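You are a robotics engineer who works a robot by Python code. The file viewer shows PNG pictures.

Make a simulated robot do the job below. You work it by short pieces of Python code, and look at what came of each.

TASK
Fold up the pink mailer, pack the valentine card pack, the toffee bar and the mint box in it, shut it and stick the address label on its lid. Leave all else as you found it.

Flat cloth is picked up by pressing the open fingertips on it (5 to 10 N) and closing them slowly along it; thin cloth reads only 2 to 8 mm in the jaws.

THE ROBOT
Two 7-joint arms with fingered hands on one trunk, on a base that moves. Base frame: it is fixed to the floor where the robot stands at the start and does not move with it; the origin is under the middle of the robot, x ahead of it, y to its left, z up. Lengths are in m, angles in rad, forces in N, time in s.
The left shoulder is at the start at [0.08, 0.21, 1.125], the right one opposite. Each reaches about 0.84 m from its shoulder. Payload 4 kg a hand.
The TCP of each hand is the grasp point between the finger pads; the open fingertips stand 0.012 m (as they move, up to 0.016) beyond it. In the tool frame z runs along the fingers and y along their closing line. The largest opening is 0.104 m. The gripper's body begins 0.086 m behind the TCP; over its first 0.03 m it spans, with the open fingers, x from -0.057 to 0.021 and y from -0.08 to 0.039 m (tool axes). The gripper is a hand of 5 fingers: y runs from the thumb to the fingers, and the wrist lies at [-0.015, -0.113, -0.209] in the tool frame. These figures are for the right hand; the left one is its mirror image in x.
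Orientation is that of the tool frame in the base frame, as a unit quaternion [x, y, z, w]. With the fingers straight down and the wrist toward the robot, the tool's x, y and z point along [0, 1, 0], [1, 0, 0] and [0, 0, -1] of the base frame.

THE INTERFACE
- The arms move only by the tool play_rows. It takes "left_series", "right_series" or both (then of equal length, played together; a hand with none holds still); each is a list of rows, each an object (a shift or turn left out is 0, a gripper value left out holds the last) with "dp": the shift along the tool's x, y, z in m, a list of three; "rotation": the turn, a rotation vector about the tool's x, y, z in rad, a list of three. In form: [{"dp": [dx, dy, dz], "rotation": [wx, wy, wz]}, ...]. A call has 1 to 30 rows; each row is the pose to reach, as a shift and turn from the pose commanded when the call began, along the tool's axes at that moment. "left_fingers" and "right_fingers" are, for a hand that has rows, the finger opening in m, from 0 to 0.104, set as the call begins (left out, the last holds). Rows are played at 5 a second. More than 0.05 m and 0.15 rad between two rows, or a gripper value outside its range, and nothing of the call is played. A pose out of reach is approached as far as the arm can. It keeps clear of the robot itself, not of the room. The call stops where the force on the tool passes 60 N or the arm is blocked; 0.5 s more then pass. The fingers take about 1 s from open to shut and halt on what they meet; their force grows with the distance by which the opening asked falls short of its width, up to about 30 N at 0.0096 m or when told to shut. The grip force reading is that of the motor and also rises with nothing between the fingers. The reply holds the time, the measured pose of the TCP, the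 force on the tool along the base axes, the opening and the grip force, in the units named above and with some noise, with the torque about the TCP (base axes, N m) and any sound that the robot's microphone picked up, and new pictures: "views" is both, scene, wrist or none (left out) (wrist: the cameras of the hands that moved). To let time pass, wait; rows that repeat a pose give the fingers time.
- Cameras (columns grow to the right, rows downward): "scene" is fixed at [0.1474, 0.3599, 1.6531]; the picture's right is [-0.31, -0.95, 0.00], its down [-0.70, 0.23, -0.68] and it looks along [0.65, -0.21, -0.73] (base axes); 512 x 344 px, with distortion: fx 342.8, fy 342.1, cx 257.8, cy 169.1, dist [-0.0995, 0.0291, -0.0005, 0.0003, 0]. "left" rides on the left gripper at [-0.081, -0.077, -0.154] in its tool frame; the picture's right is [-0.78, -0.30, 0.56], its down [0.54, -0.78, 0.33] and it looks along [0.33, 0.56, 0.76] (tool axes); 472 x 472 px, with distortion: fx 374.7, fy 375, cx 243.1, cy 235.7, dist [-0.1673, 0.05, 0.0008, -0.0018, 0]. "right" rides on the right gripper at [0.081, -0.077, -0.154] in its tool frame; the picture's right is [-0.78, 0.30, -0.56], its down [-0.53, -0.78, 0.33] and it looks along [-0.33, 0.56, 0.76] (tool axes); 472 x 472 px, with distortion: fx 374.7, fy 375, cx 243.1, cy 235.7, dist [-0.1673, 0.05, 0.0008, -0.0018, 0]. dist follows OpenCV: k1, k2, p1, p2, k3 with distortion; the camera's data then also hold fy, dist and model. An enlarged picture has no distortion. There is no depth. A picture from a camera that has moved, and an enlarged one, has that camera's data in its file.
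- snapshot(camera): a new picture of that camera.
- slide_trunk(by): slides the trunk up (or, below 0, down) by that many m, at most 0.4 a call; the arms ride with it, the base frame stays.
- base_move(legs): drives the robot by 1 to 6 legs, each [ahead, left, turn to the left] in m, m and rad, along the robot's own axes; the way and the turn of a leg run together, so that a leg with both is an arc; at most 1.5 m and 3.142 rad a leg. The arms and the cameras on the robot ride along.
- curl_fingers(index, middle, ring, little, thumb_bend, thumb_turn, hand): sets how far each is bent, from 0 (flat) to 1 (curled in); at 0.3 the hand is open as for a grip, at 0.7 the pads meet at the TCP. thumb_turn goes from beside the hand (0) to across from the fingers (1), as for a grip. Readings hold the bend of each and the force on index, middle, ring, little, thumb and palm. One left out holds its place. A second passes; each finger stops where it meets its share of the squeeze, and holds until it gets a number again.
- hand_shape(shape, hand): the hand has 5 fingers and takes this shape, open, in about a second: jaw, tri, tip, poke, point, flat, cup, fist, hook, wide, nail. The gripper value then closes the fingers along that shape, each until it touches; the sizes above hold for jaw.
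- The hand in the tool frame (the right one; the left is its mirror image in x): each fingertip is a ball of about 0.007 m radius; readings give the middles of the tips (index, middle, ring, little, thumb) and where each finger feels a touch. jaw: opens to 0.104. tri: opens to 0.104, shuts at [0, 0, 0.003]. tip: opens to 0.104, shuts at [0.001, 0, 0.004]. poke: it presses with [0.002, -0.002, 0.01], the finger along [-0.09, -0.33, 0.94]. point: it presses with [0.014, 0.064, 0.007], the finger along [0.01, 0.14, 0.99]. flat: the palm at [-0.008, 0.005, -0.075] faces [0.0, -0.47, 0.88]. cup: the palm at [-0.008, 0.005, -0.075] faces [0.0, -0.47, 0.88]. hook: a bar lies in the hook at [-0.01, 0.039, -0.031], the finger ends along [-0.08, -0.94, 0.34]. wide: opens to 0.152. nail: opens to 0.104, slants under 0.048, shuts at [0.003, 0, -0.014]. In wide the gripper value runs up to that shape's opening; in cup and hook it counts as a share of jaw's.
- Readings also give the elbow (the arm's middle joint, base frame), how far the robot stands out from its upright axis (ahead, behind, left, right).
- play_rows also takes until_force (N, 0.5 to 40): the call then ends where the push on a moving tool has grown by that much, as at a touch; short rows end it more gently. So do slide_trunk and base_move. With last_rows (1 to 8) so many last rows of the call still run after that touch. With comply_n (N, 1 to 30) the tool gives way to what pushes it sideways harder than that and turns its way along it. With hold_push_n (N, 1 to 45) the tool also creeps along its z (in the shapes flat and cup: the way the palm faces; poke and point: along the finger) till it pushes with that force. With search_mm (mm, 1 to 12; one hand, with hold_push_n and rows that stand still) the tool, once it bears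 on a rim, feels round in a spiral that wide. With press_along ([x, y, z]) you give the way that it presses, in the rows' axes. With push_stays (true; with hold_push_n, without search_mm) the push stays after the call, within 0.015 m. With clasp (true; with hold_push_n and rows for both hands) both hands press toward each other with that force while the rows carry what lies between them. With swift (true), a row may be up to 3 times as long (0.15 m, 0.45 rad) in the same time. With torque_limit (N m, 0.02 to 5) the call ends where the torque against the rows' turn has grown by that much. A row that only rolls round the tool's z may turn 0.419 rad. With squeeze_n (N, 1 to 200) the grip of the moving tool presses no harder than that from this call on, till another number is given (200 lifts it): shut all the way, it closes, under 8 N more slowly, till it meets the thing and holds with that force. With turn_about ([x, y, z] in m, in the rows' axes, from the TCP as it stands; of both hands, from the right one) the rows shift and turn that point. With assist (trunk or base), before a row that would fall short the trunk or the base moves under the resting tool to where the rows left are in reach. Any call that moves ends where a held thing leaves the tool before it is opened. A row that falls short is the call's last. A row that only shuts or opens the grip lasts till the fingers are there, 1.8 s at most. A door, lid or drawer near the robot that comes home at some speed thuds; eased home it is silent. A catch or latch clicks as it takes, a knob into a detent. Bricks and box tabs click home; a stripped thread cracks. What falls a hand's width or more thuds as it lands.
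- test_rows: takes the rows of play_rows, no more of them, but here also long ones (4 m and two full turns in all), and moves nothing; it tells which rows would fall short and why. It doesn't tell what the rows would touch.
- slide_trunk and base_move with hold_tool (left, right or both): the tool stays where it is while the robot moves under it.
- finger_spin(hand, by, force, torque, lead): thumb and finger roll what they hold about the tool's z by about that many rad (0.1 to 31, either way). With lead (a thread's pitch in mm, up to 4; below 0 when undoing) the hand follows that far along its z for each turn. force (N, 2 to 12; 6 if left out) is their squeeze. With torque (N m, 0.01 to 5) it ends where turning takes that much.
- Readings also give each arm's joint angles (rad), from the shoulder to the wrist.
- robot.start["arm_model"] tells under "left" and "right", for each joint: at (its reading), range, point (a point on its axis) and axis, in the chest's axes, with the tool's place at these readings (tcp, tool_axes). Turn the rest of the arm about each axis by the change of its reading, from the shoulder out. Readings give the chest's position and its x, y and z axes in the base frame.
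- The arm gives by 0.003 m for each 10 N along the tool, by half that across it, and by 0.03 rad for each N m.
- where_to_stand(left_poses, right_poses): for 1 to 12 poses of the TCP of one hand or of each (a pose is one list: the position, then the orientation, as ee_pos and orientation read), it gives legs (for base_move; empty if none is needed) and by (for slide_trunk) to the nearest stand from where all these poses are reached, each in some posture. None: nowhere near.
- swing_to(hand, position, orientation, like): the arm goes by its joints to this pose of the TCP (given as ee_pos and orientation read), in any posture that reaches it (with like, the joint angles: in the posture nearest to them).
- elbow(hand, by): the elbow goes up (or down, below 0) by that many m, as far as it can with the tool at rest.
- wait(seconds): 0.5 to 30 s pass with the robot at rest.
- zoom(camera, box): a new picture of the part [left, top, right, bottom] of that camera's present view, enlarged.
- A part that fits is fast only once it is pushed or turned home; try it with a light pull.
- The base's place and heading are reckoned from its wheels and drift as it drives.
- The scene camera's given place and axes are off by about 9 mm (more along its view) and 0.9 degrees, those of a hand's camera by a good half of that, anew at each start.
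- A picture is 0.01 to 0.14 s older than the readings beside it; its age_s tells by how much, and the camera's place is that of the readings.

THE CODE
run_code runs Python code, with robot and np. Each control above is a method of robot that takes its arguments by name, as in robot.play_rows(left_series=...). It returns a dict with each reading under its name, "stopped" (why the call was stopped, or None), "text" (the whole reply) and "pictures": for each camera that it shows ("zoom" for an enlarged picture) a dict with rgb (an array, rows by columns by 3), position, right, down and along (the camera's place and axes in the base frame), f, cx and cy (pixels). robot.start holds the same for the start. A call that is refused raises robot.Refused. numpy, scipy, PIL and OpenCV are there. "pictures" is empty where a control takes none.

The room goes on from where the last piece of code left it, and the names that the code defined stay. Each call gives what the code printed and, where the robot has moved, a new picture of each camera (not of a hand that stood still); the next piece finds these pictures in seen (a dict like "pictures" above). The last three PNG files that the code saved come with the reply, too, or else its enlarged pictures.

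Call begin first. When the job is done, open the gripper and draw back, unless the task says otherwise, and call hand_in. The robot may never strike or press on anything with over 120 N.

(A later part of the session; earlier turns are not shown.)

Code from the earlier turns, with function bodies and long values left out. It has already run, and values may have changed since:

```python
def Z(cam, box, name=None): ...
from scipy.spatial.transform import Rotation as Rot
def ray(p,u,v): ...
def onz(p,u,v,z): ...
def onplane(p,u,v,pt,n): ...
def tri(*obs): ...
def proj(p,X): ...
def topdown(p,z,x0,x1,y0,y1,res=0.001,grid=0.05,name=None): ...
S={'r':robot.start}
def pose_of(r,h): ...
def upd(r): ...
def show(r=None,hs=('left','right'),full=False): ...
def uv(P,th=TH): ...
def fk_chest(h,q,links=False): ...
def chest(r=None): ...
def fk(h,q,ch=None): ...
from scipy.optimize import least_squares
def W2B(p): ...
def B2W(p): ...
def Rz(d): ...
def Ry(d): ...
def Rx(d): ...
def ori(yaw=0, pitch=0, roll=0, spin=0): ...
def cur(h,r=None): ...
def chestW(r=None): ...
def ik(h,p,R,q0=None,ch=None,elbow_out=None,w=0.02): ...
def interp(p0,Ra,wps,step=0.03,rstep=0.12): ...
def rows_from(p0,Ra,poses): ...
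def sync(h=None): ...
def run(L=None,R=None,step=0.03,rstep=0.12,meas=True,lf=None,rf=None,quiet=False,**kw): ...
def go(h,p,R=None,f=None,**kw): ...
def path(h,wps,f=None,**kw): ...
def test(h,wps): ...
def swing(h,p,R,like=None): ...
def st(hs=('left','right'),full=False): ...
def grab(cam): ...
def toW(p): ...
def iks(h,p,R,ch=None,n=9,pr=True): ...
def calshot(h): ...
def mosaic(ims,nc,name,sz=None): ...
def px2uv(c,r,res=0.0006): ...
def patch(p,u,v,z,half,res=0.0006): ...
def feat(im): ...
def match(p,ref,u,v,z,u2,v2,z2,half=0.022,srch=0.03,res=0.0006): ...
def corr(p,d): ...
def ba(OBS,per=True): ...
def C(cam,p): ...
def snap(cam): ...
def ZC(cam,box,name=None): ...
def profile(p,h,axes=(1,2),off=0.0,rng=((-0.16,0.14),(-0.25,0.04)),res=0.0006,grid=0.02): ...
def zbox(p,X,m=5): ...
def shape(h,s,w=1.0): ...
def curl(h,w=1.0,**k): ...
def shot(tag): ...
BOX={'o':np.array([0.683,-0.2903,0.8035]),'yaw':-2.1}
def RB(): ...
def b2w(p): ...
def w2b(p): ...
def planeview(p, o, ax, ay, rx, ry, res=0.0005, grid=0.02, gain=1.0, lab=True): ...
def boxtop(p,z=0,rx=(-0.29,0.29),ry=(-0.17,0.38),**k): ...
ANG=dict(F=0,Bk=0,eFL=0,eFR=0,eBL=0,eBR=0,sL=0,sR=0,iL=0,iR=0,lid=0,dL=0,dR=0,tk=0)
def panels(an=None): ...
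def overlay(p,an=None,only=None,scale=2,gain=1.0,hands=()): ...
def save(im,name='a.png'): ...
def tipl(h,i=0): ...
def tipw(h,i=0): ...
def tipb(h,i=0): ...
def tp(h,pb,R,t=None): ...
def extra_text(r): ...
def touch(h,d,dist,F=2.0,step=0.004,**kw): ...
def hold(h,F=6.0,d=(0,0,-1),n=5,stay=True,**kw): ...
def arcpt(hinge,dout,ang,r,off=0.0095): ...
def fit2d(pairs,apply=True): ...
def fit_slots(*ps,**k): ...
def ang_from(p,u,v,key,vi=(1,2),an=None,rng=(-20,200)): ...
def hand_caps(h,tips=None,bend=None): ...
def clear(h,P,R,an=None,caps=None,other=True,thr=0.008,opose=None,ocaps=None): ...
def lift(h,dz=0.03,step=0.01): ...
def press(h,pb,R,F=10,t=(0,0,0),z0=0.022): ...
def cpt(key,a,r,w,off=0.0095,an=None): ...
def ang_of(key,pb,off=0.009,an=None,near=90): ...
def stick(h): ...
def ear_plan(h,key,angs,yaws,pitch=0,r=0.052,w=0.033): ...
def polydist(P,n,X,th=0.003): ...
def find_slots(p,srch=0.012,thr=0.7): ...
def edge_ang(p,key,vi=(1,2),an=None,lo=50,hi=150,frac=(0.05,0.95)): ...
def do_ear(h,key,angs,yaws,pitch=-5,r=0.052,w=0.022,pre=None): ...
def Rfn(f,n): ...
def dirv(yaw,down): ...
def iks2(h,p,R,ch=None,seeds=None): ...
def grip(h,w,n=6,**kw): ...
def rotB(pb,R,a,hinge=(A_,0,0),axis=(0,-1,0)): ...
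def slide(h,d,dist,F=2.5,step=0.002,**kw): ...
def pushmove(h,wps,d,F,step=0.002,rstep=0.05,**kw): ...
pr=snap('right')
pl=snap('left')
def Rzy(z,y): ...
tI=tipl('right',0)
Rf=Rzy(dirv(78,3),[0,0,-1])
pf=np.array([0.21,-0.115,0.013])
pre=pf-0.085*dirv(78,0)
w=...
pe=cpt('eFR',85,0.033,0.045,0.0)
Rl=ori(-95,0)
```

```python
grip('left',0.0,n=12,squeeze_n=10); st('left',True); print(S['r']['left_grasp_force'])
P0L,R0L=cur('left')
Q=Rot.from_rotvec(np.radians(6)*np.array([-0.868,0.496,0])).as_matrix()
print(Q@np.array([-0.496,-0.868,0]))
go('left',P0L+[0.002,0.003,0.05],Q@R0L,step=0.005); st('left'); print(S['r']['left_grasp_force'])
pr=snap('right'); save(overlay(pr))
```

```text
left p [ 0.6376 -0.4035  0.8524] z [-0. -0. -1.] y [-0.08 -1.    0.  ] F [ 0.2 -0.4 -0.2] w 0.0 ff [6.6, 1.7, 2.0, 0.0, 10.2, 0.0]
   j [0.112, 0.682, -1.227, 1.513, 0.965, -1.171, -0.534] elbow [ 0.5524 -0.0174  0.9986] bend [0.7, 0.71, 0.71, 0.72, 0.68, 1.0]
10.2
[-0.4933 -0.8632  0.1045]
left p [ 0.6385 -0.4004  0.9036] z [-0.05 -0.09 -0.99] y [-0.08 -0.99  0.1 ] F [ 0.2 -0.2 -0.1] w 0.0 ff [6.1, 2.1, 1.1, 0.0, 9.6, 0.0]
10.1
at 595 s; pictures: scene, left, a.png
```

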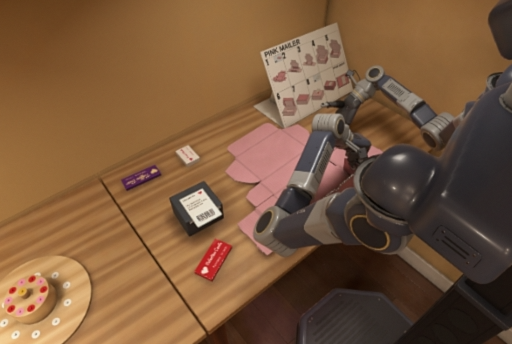

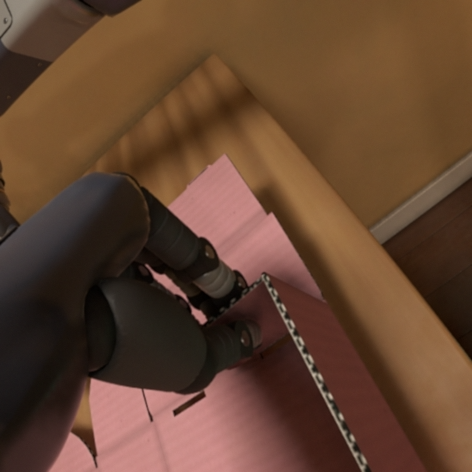

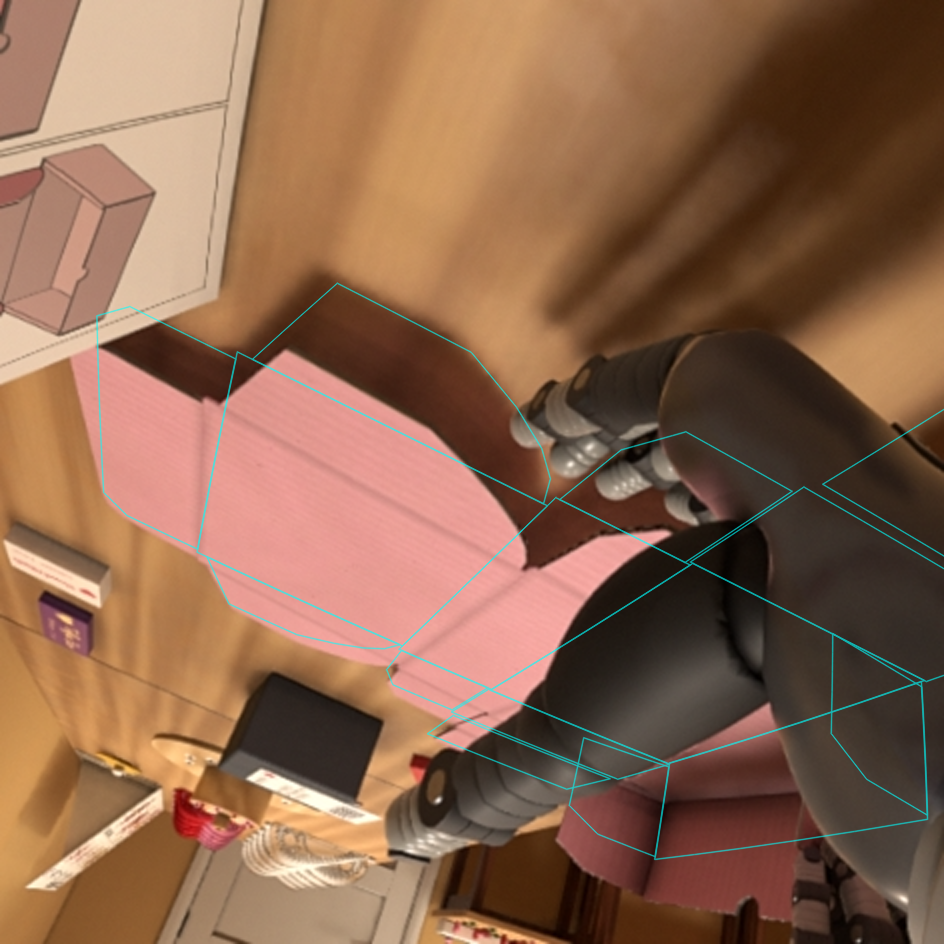

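```python
for q,Y in (((287,350),-0.168),((428,427),-0.168),((525,568),-0.106)):
    print(w2b(onplane(pr,q[0]/2,q[1]/2,b2w([0,Y,0]),RB()[:,1])))
go('right',*tp('right',pre,Rf,tI),step=0.01); st('right'); print(tipb('right'),tipb('right',1))
```

```text
[ 0.2696 -0.168   0.0361]
[ 0.2167 -0.168   0.0386]
[ 0.1499 -0.106   0.0339]
right p [ 0.8675 -0.4822  0.8738] z [ 0.21  0.98 -0.06] y [-0.01 -0.06 -1.  ] F [ 0.6  0.7 -0.3] w 0.0963 ff [0.0, 0.0, 0.0, 0.1, 0.0, 0.0]
[ 0.1909 -0.1995  0.0133] [ 0.1747 -0.1937  0.013 ]
at 599 s; pictures: scene, right
```

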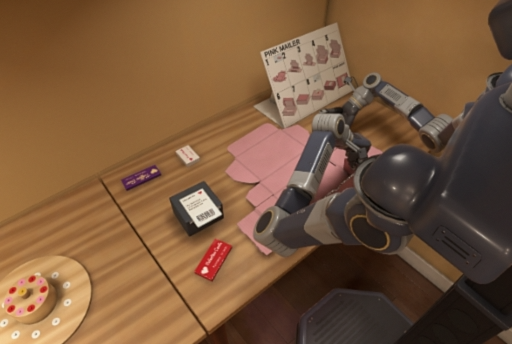

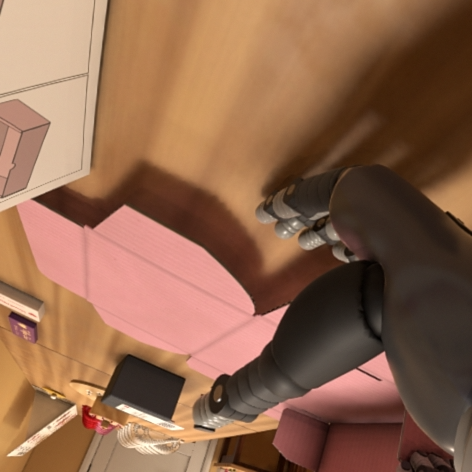

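```python
go('right',*tp('right',pf+[0.003,0.0,0],Rf,tI),step=0.006); st('right'); print(tipb('right'))
go('left',P0L+[0,0,0.012],Rot.from_rotvec(np.radians(3)*np.array([-0.868,0.496,0])).as_matrix()@R0L,step=0.005); st()
grip('left',0.05,n=6); st()
lift('left',0.07,0.015)
go('left',*tp('left',[-0.01,0.0,0.14],ori(-90,0),[0,0,0])); grip('left',0.104,n=6,squeeze_n=200)
pl=snap('left'); save(overlay(pl),'a.png'); save(overlay(snap('right')),'b.png')
```

```text
right p [ 0.8875 -0.3977  0.8744] z [ 0.21  0.98 -0.05] y [-0.01 -0.05 -1.  ] F [-0.7 -0.7 -0.7] w 0.0964 ff [0.0, 0.0, 0.1, 0.4, 0.1, 0.0]
[ 0.2113 -0.1146  0.0139]
left p [ 0.6398 -0.4023  0.8658] z [-0.03 -0.04 -1.  ] y [-0.09 -1.    0.05] F [ 0.4  0.1 -0.7] w 0.0 ff [6.4, 2.1, 1.6, 0.1, 10.2, 0.0]
right p [ 0.8871 -0.3978  0.8741] z [ 0.21  0.98 -0.05] y [-0.01 -0.05 -1.  ] F [-0.6  0.  -0.7] w 0.1007 ff [0.7, 0.0, 0.0, 0.0, 0.0, 0.0]
left p [ 0.6395 -0.4024  0.8661] z [-0.03 -0.05 -1.  ] y [-0.08 -1.    0.05] F [-0.5 -0.1  0. ] w 0.0498 ff [0.1, 0.0, 0.0, 0.1, 0.1, 0.0]
right p [ 0.8874 -0.3981  0.8743] z [ 0.21  0.98 -0.05] y [-0.01 -0.05 -1.  ] F [-0.6 -0.1  0.4] w 0.1007 ff [0.5, 0.0, 0.1, 0.0, 0.0, 0.0]
at 620 s; pictures: scene, right, left, a.png, b.png
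```

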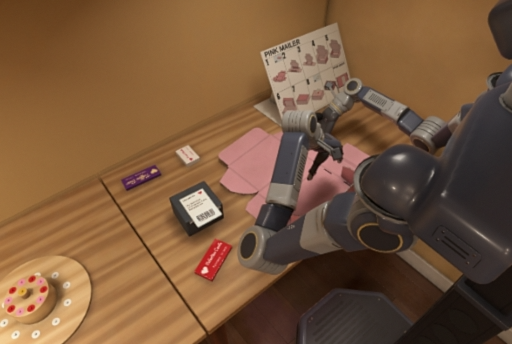

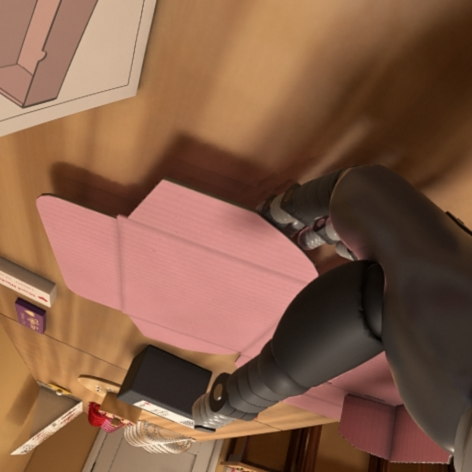

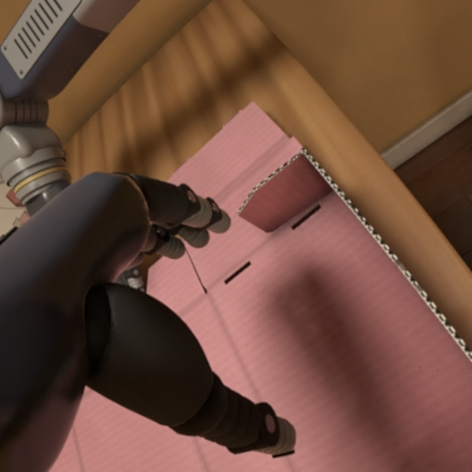

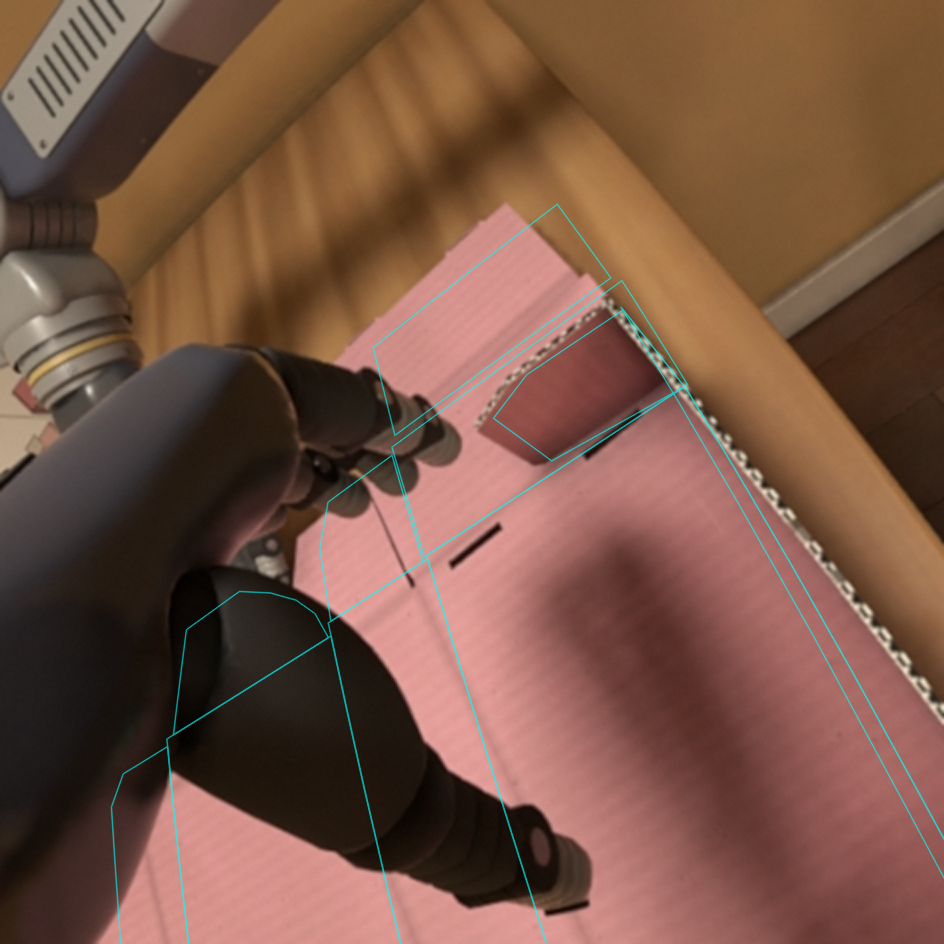

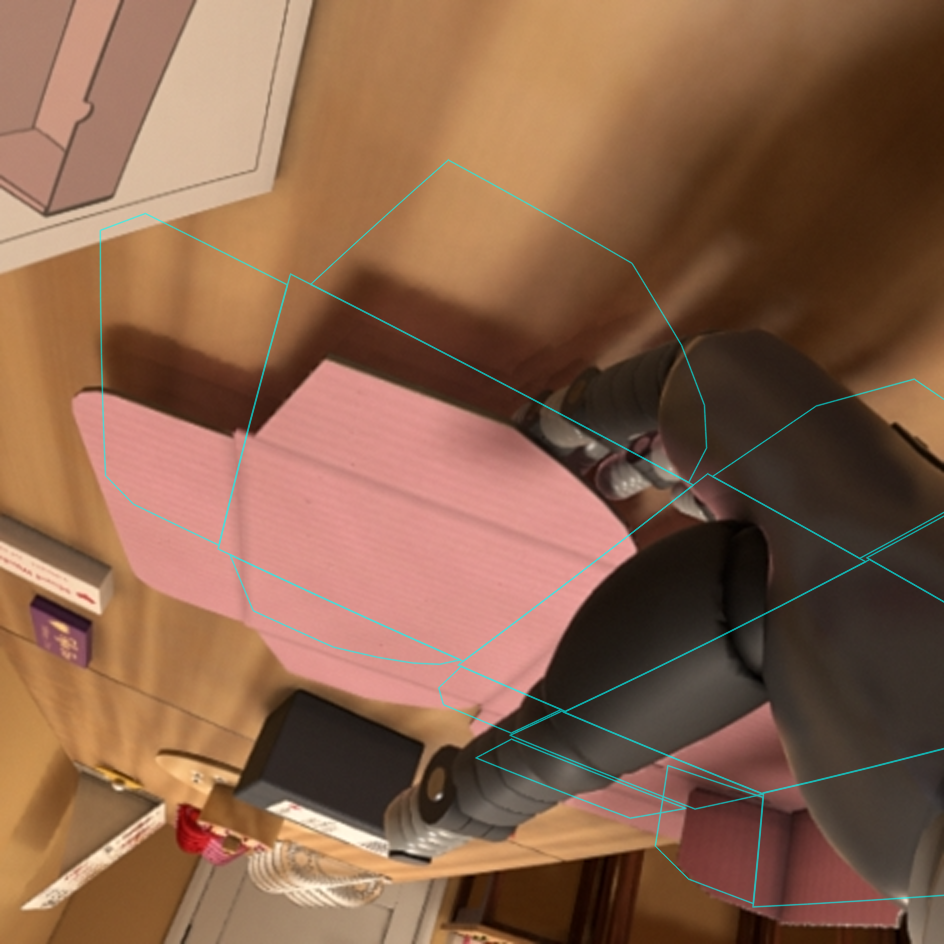

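```python
pr=snap('right')
def fit6(obs,free=(0,1,2,3,4,5)):
    def f(x):
        z=np.zeros(6); z[list(free)]=x; R=Rot.from_rotvec(z[3:]).as_matrix()
        return np.concatenate([proj(p,b2w(R@np.array(X)+z[:3]))[0]-(np.array(q)+0.5)/s+0.5 for p,q,s,X in obs])
    s=least_squares(f,np.zeros(len(free))); z=np.zeros(6); z[list(free)]=s.x
    print('shift',z[:3],'rot deg',np.degrees(z[3:]),'res',f(s.x).round(1)); return z
obs=[(pr,(328,358),2,(0.268,-0.17,0)),(pr,(513,425),2,(0.214,-0.17,0)),(pr,(635,549),2,(0.15,-0.107,0)),(pr,(236,430),2,(0.298,-0.107,0)),(pr,(242,622),2,(0.298,0.107,0)),
(pl,(475,545),2,(0.0405,-0.1107,0)),(pl,(412,586),2,(0.0765,-0.117,0)),(pl,(506,204),2,(-0.071,-0.268,0)),(pl,(608,300),2,(-0.0765,-0.115,0.072))]
z=fit6(obs); R=Rot.from_rotvec(z[3:]).as_matrix()
for i in range(4): print(R.T@(tipb('right',i)-z[:3]))
```

```text
shift [-0.014   0.0077  0.0034] rot deg [-4.7662 -3.5057  8.1753] res [-1.6 -4.3 -0.1 -5.  -0.7 10.4 -2.5  1.4  4.7 -1.3 -0.2  1.5 -0.1 -1.7 -1.7  1.5  5.5 -0.9]
[ 0.2057 -0.1508 -0.0139]
[ 0.1903 -0.1446 -0.013 ]
[ 0.1734 -0.1423 -0.0134]
[ 0.1525 -0.1557 -0.0079]
at 622 s; pictures: none, as the robot has not moved
```

```python
BOX['o']=b2w([z[0],z[1],0]); BOX['yaw']+=8.1
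go('left',*tp('left',[-0.005,0.0,0.035],ori(-90,-2),[0,0,0]),step=0.02)
touch('left',[0,0,-1],0.018,F=1.5,step=0.002,quiet=True); st(); print(tipb('left',1),tipb('right'))
Rf=Rzy(dirv(74,3),[0,0,-1])
go('right',*tp('right',[0.207,-0.125,0.012],Rf,tI),step=0.004); st(); print(tipb('right'))
save(overlay(snap('right')),'b.png')
```

```text
left p [ 0.6635 -0.2824  0.8221] z [-0.    0.03 -1.  ] y [ 0.14 -0.99 -0.03] F [-0.6  0.6  0.3] w 0.0949 ff [0.0, 0.5, 0.0, 0.1, 0.0, 0.0]
right p [ 0.8876 -0.3975  0.8744] z [ 0.21  0.98 -0.05] y [-0.01 -0.05 -1.  ] F [-0.5 -0.8 -1.2] w 0.1034 ff [0.6, 0.0, 0.1, 0.0, 0.1, 0.0]
[ 0.006  -0.0623  0.0145] [ 0.2066 -0.1525  0.0118]
left p [ 0.6636 -0.2823  0.822 ] z [-0.    0.03 -1.  ] y [ 0.14 -0.99 -0.03] F [0.7 0.6 0.4] w 0.0947 ff [0.0, 0.2, 0.0, 0.1, 0.0, 0.1]
right p [ 0.8852 -0.3712  0.8724] z [ 0.14  0.99 -0.05] y [-0.01 -0.05 -1.  ] F [-0.1 -0.1 -0.4] w 0.1034 ff [0.5, 0.2, 0.1, 0.0, 0.0, 0.0]
[ 0.2072 -0.1261  0.0104]
at 631 s; pictures: scene, right, left, b.png
```

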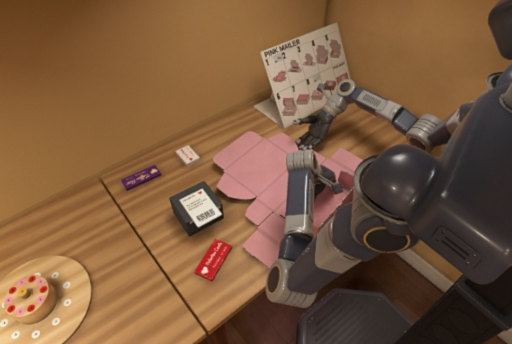

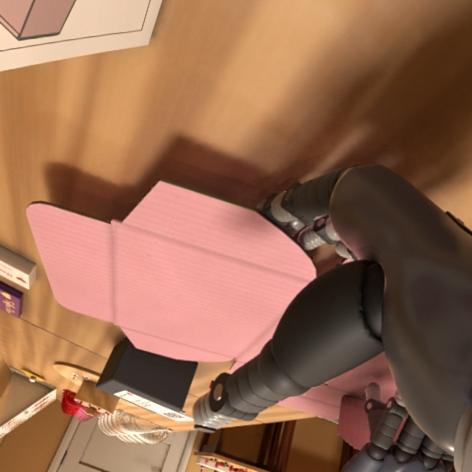

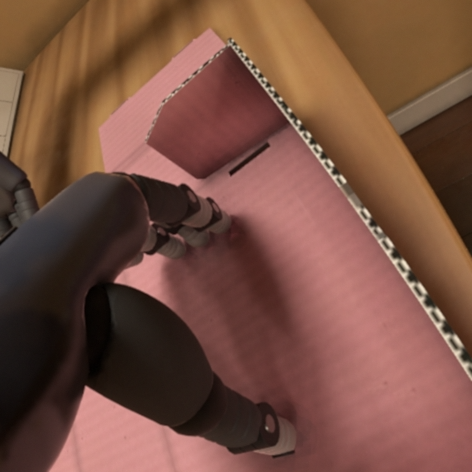

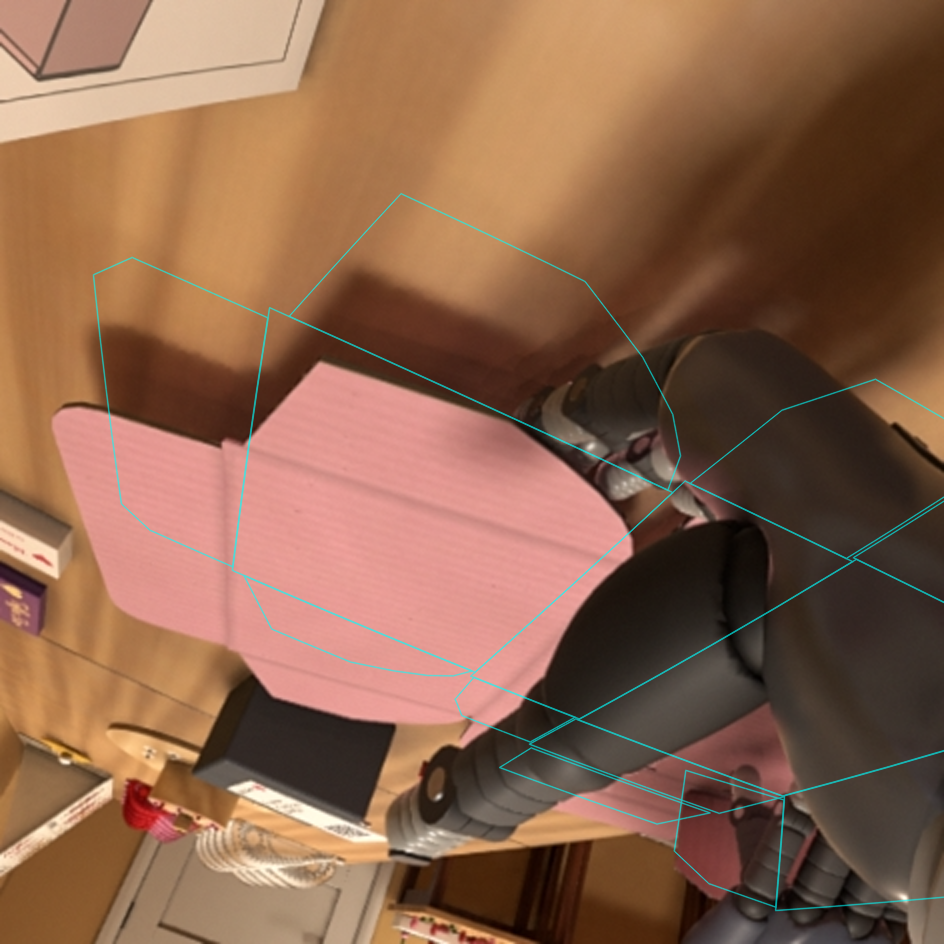

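```python
P,R=cur('left'); go('left',P+[0,0,-0.006],R,step=0.002); hold('left',14,n=10); st(); print([tipb('left',i) for i in (0,1,4)])
pl=snap('left'); pr=snap('right'); z=ZC('scene',[160,110,360,270])
mosaic([overlay(pl),overlay(pr)],2,'a.png'); save(overlay(z),'b.png')
```

```text
None 
left p [ 0.6636 -0.2822  0.8146] z [ 0.  0. -1.] y [ 0.14 -0.99 -0.  ] F [-2.5  3.5 14. ] w 0.0946 ff [0.1, 14.0, 0.0, 0.1, 0.0, 0.0]
right p [ 0.8843 -0.3704  0.8722] z [ 0.14  0.99 -0.05] y [-0.01 -0.05 -1.  ] F [-0.5 -0.6 -1.9] w 0.1036 ff [0.9, 0.1, 1.0, 0.0, 0.0, 0.0]
[array([-0.0105, -0.061 ,  0.0103]), array([ 0.0067, -0.0612,  0.0092]), array([-0.004 ,  0.0558,  0.0123])]
at 637 s; pictures: scene, left, a.png, b.png
```

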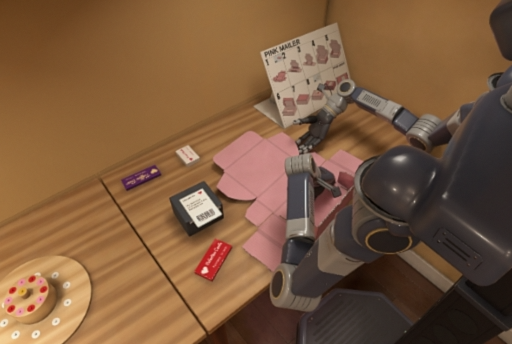

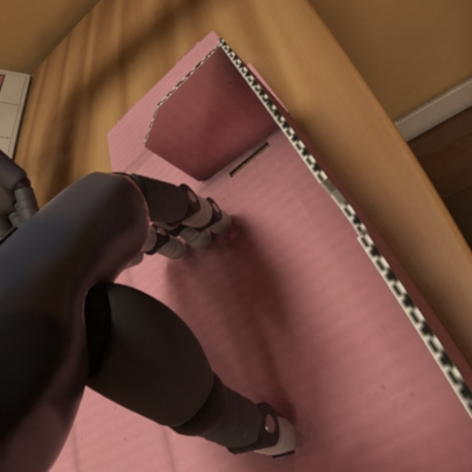

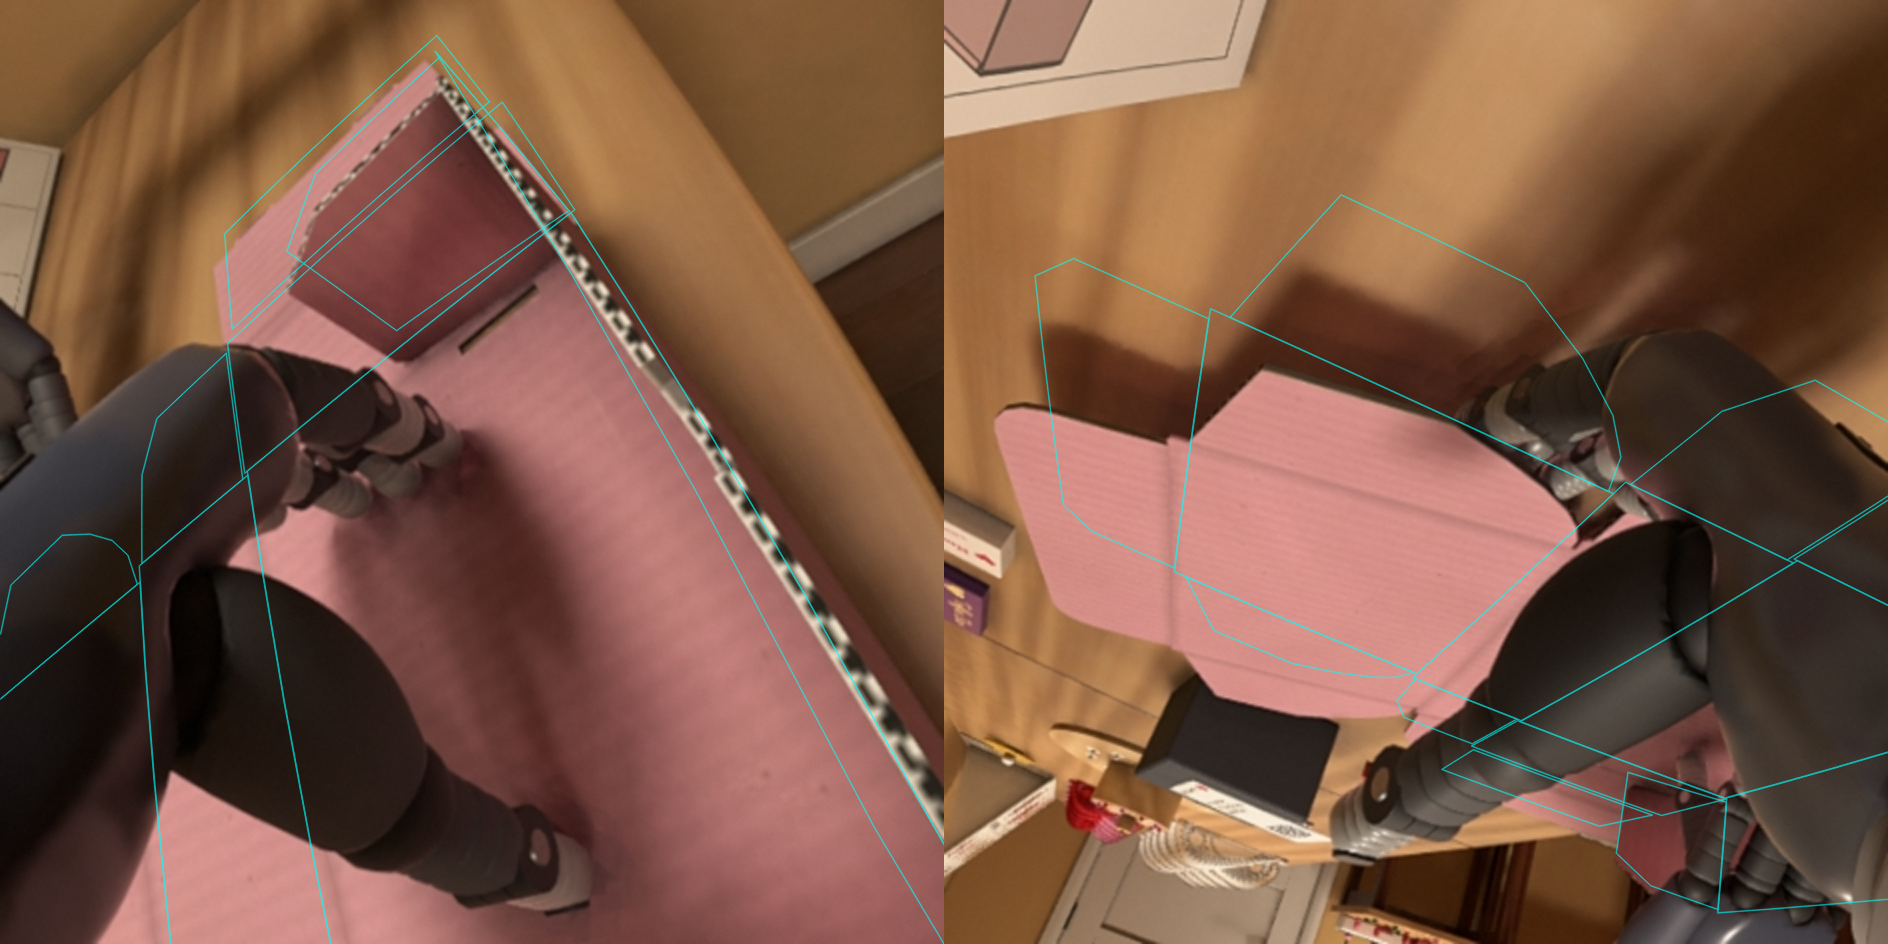

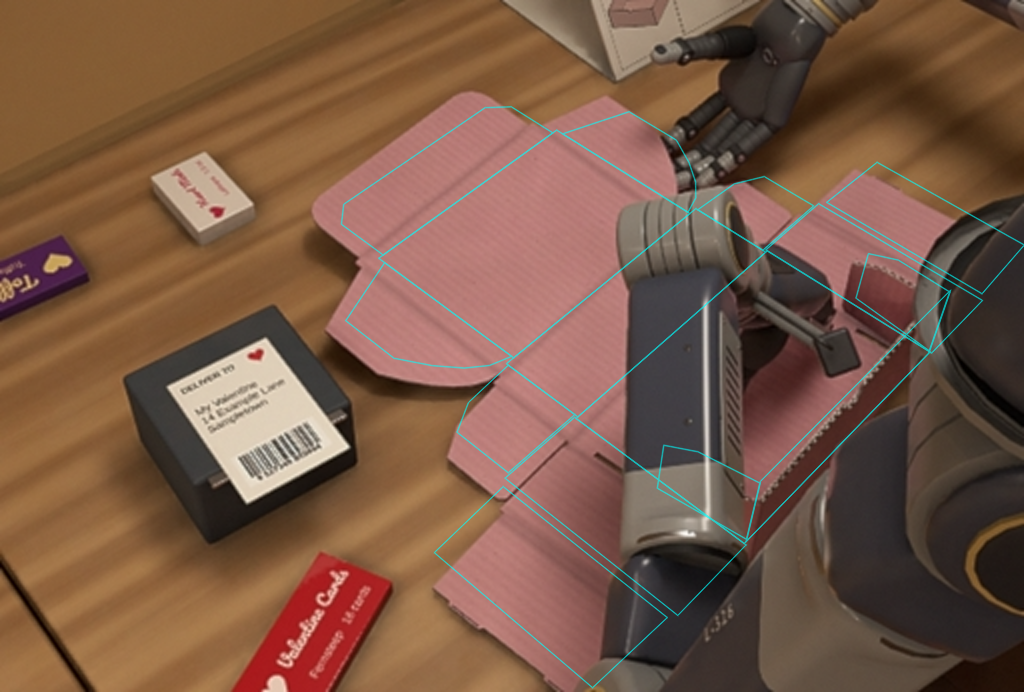

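```python
def fitbox(obs,keys=(),pose=True,apply=True):
    """obs: (pic,(u,v),scale,what) ; what = box point or (panel,vertex)"""
    o0=BOX['o'].copy(); y0=BOX['yaw']; a0=[ANG[k] for k in keys]
    def setx(x):
        if pose: BOX['o']=o0+[x[0]/100,x[1]/100,0]; BOX['yaw']=y0+x[2]
        return dict(zip(keys,x[3:]))
    def f(x):
        pn=panels(setx(x)); out=[]
        for p,q,s,w in obs:
            X=pn[w[0]][0][w[1]] if isinstance(w[0],str) else np.array(w,float)
            out.append(proj(p,b2w(X))[0]-(np.array(q)+0.5)/s+0.5)
        return np.r_[np.concatenate(out),0.02*(x-np.r_[0,0,0,a0])]
    s=least_squares(f,np.r_[0,0,0,a0].astype(float),loss='soft_l1'); e=f(s.x); an=setx(s.x)
    print('o',BOX['o'],'yaw %.1f'%BOX['yaw'],{k:round(float(v),1) for k,v in an.items()},'res',e[:2*len(obs)].round(1))
    if apply: ANG.update({k:float(v) for k,v in an.items()})
    else: BOX['o']=o0; BOX['yaw']=y0
fitbox([(z,(435,590),2,(0.071,0.268,0)),(z,(326,330),2,('dL',5)),(z,(605,97),2,('dR',5)),(z,(858,170),2,(0.071,-0.268,0)),(z,(567,443),2,(0.078,0.117,0)),(z,(762,497),2,('F',1)),
(pl,(498,319),2,(-0.0405,-0.1107,0.0015)),(pl,(425,62),2,(-0.071,-0.268,0)),(pl,(214,268),2,(0.071,-0.268,0)),(pl,(443,85),2,('F',2)),
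(pr,(321,368),2,('dR',5)),(pr,(226,436),2,('lid',2)),(pr,(634,547),2,('lid',3))],keys=('Bk','lid','dR','F'))
print([tipb('right',i) for i in range(4)],tipb('left',1))
mosaic([overlay(pl),overlay(pr)],2,'a.png')
```

```text
o [ 0.6591 -0.2631  0.8015] yaw 11.4 {'Bk': 7.3, 'lid': 1.0, 'dR': 10.7, 'F': 92.1} res [-0.2  0.1  0.9  1.3  1.4 -0.4 -1.8 -0.5  0.6  0.2 -0.6  2.2  0.7  0.3  1.8 -1.   0.9  0.4 -2.1 -2.2 -0.3 -0.2 -1.  -0.2 -0.7 -0. ]
[array([ 0.2059, -0.1525,  0.0108]), array([ 0.1893, -0.1452,  0.0114]), array([ 0.1724, -0.1433,  0.0099]), array([ 0.1514, -0.1565,  0.0154])] [ 0.0084 -0.0784  0.0092]
at 637 s; pictures: a.png
```

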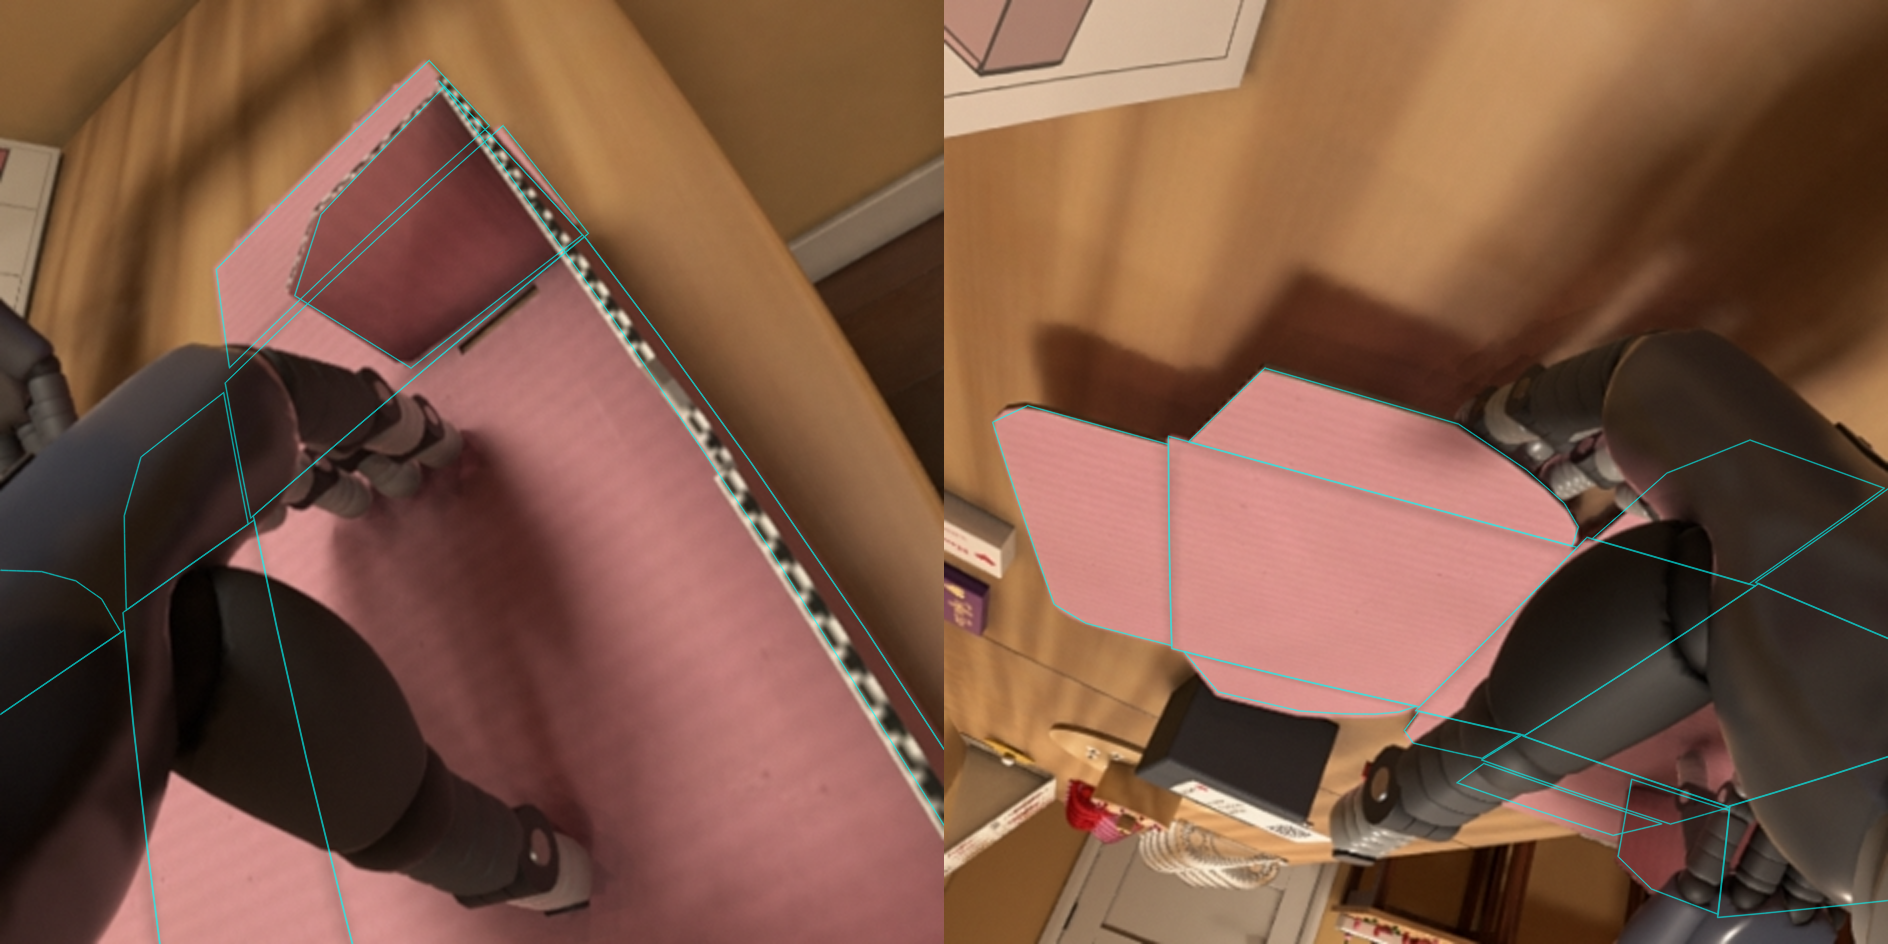

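```python
Rf=Rzy(dirv(75,2),[0,0,-1])
go('right',*tp('right',[0.218,-0.118,0.013],Rf,tI),step=0.003); st(); print([tipb('right',i) for i in range(4)],S['r'].get('right_touch'))
pl=snap('left'); pr=snap('right'); mosaic([overlay(pl),overlay(pr)],2,'a.png')
```

```text
left p [ 0.6651 -0.2826  0.8139] z [ 0.01  0.01 -1.  ] y [ 0.15 -0.99 -0.  ] F [-0.3  1.8 13.7] w 0.0951 ff [0.1, 13.1, 0.1, 0.1, 0.0, 0.0]
right p [ 0.8911 -0.3342  0.8742] z [ 0.06  1.   -0.04] y [ 0.   -0.04 -1.  ] F [-0.4 -2.2 -3. ] w 0.1036 ff [1.5, 0.0, 0.2, 1.7, 0.0, 0.1]
[array([ 0.2202, -0.1174,  0.0128]), array([ 0.2031, -0.1115,  0.0134]), array([ 0.1861, -0.111 ,  0.0118]), array([ 0.1662, -0.126 ,  0.0171])] [[0.0072, 0.0395, -0.0312], None, None, [-0.0409, 0.0535, -0.0154], None]
at 642 s; pictures: scene, right, a.png
```

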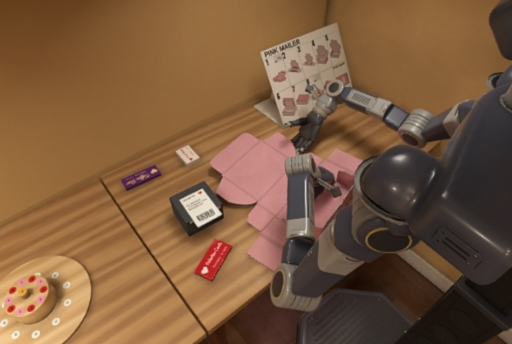

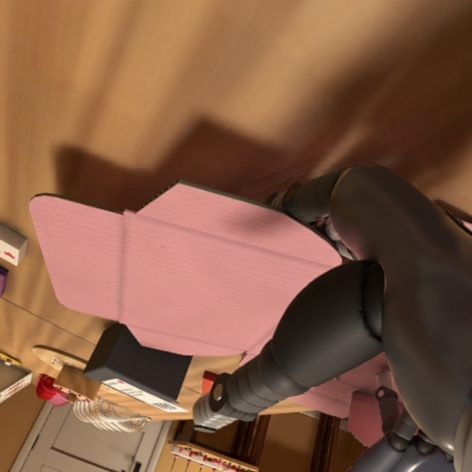

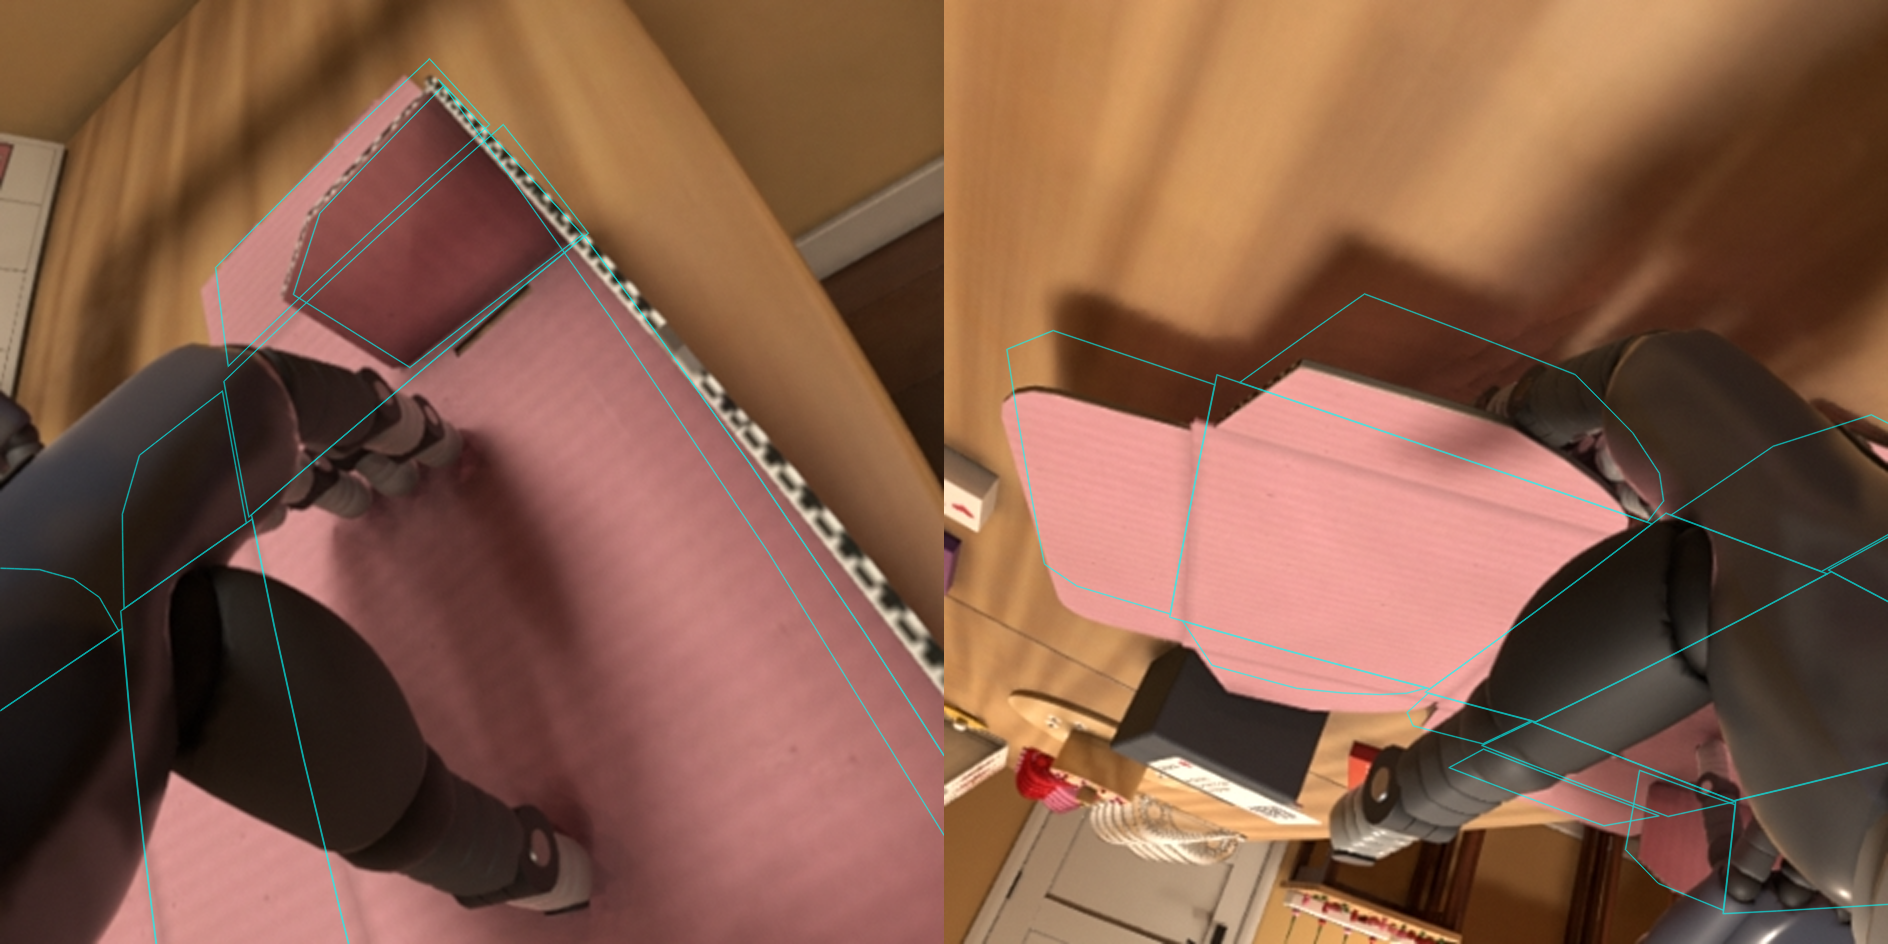

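```python
def level(h,F=14,deg=None):
    """pitch the jaw hand about its middle fingertip so the thumb bears too"""
    P,R=cur(h); d=(tipw(h,4)[2]-0.0005-tipw(h,1)[2])/0.12+0.012 if deg is None else np.radians(deg)
    R2=R@Rot.from_rotvec([-d,0,0]).as_matrix(); t=tipl(h,1)
    r=go(h,P+R@t-R2@t,R2,rstep=0.01,hold_push_n=F,push_stays=True,press_along=[float(x) for x in R.T@np.array([0,0,-1.])]); hold(h,F,n=4); st(h); print(np.degrees(d),tipw(h,4)[2],tipw(h,1)[2])
level('left',16)
pl=snap('left'); pr=snap('right'); z=ZC('scene',[160,110,360,270]); mosaic([overlay(pl),overlay(pr)],2,'a.png'); save(overlay(z),'b.png')
```

```text
None 
left p [ 0.6652 -0.281   0.8127] z [ 0.01 -0.02 -1.  ] y [ 0.14 -0.99  0.03] F [ 1.4  2.3 15.1] w 0.0926 ff [0.0, 13.2, 0.1, 0.0, 3.0, 0.1]
2.2251946231246555 0.8102173098275542 0.8098878137726674
at 648 s; pictures: scene, a.png, b.png
```

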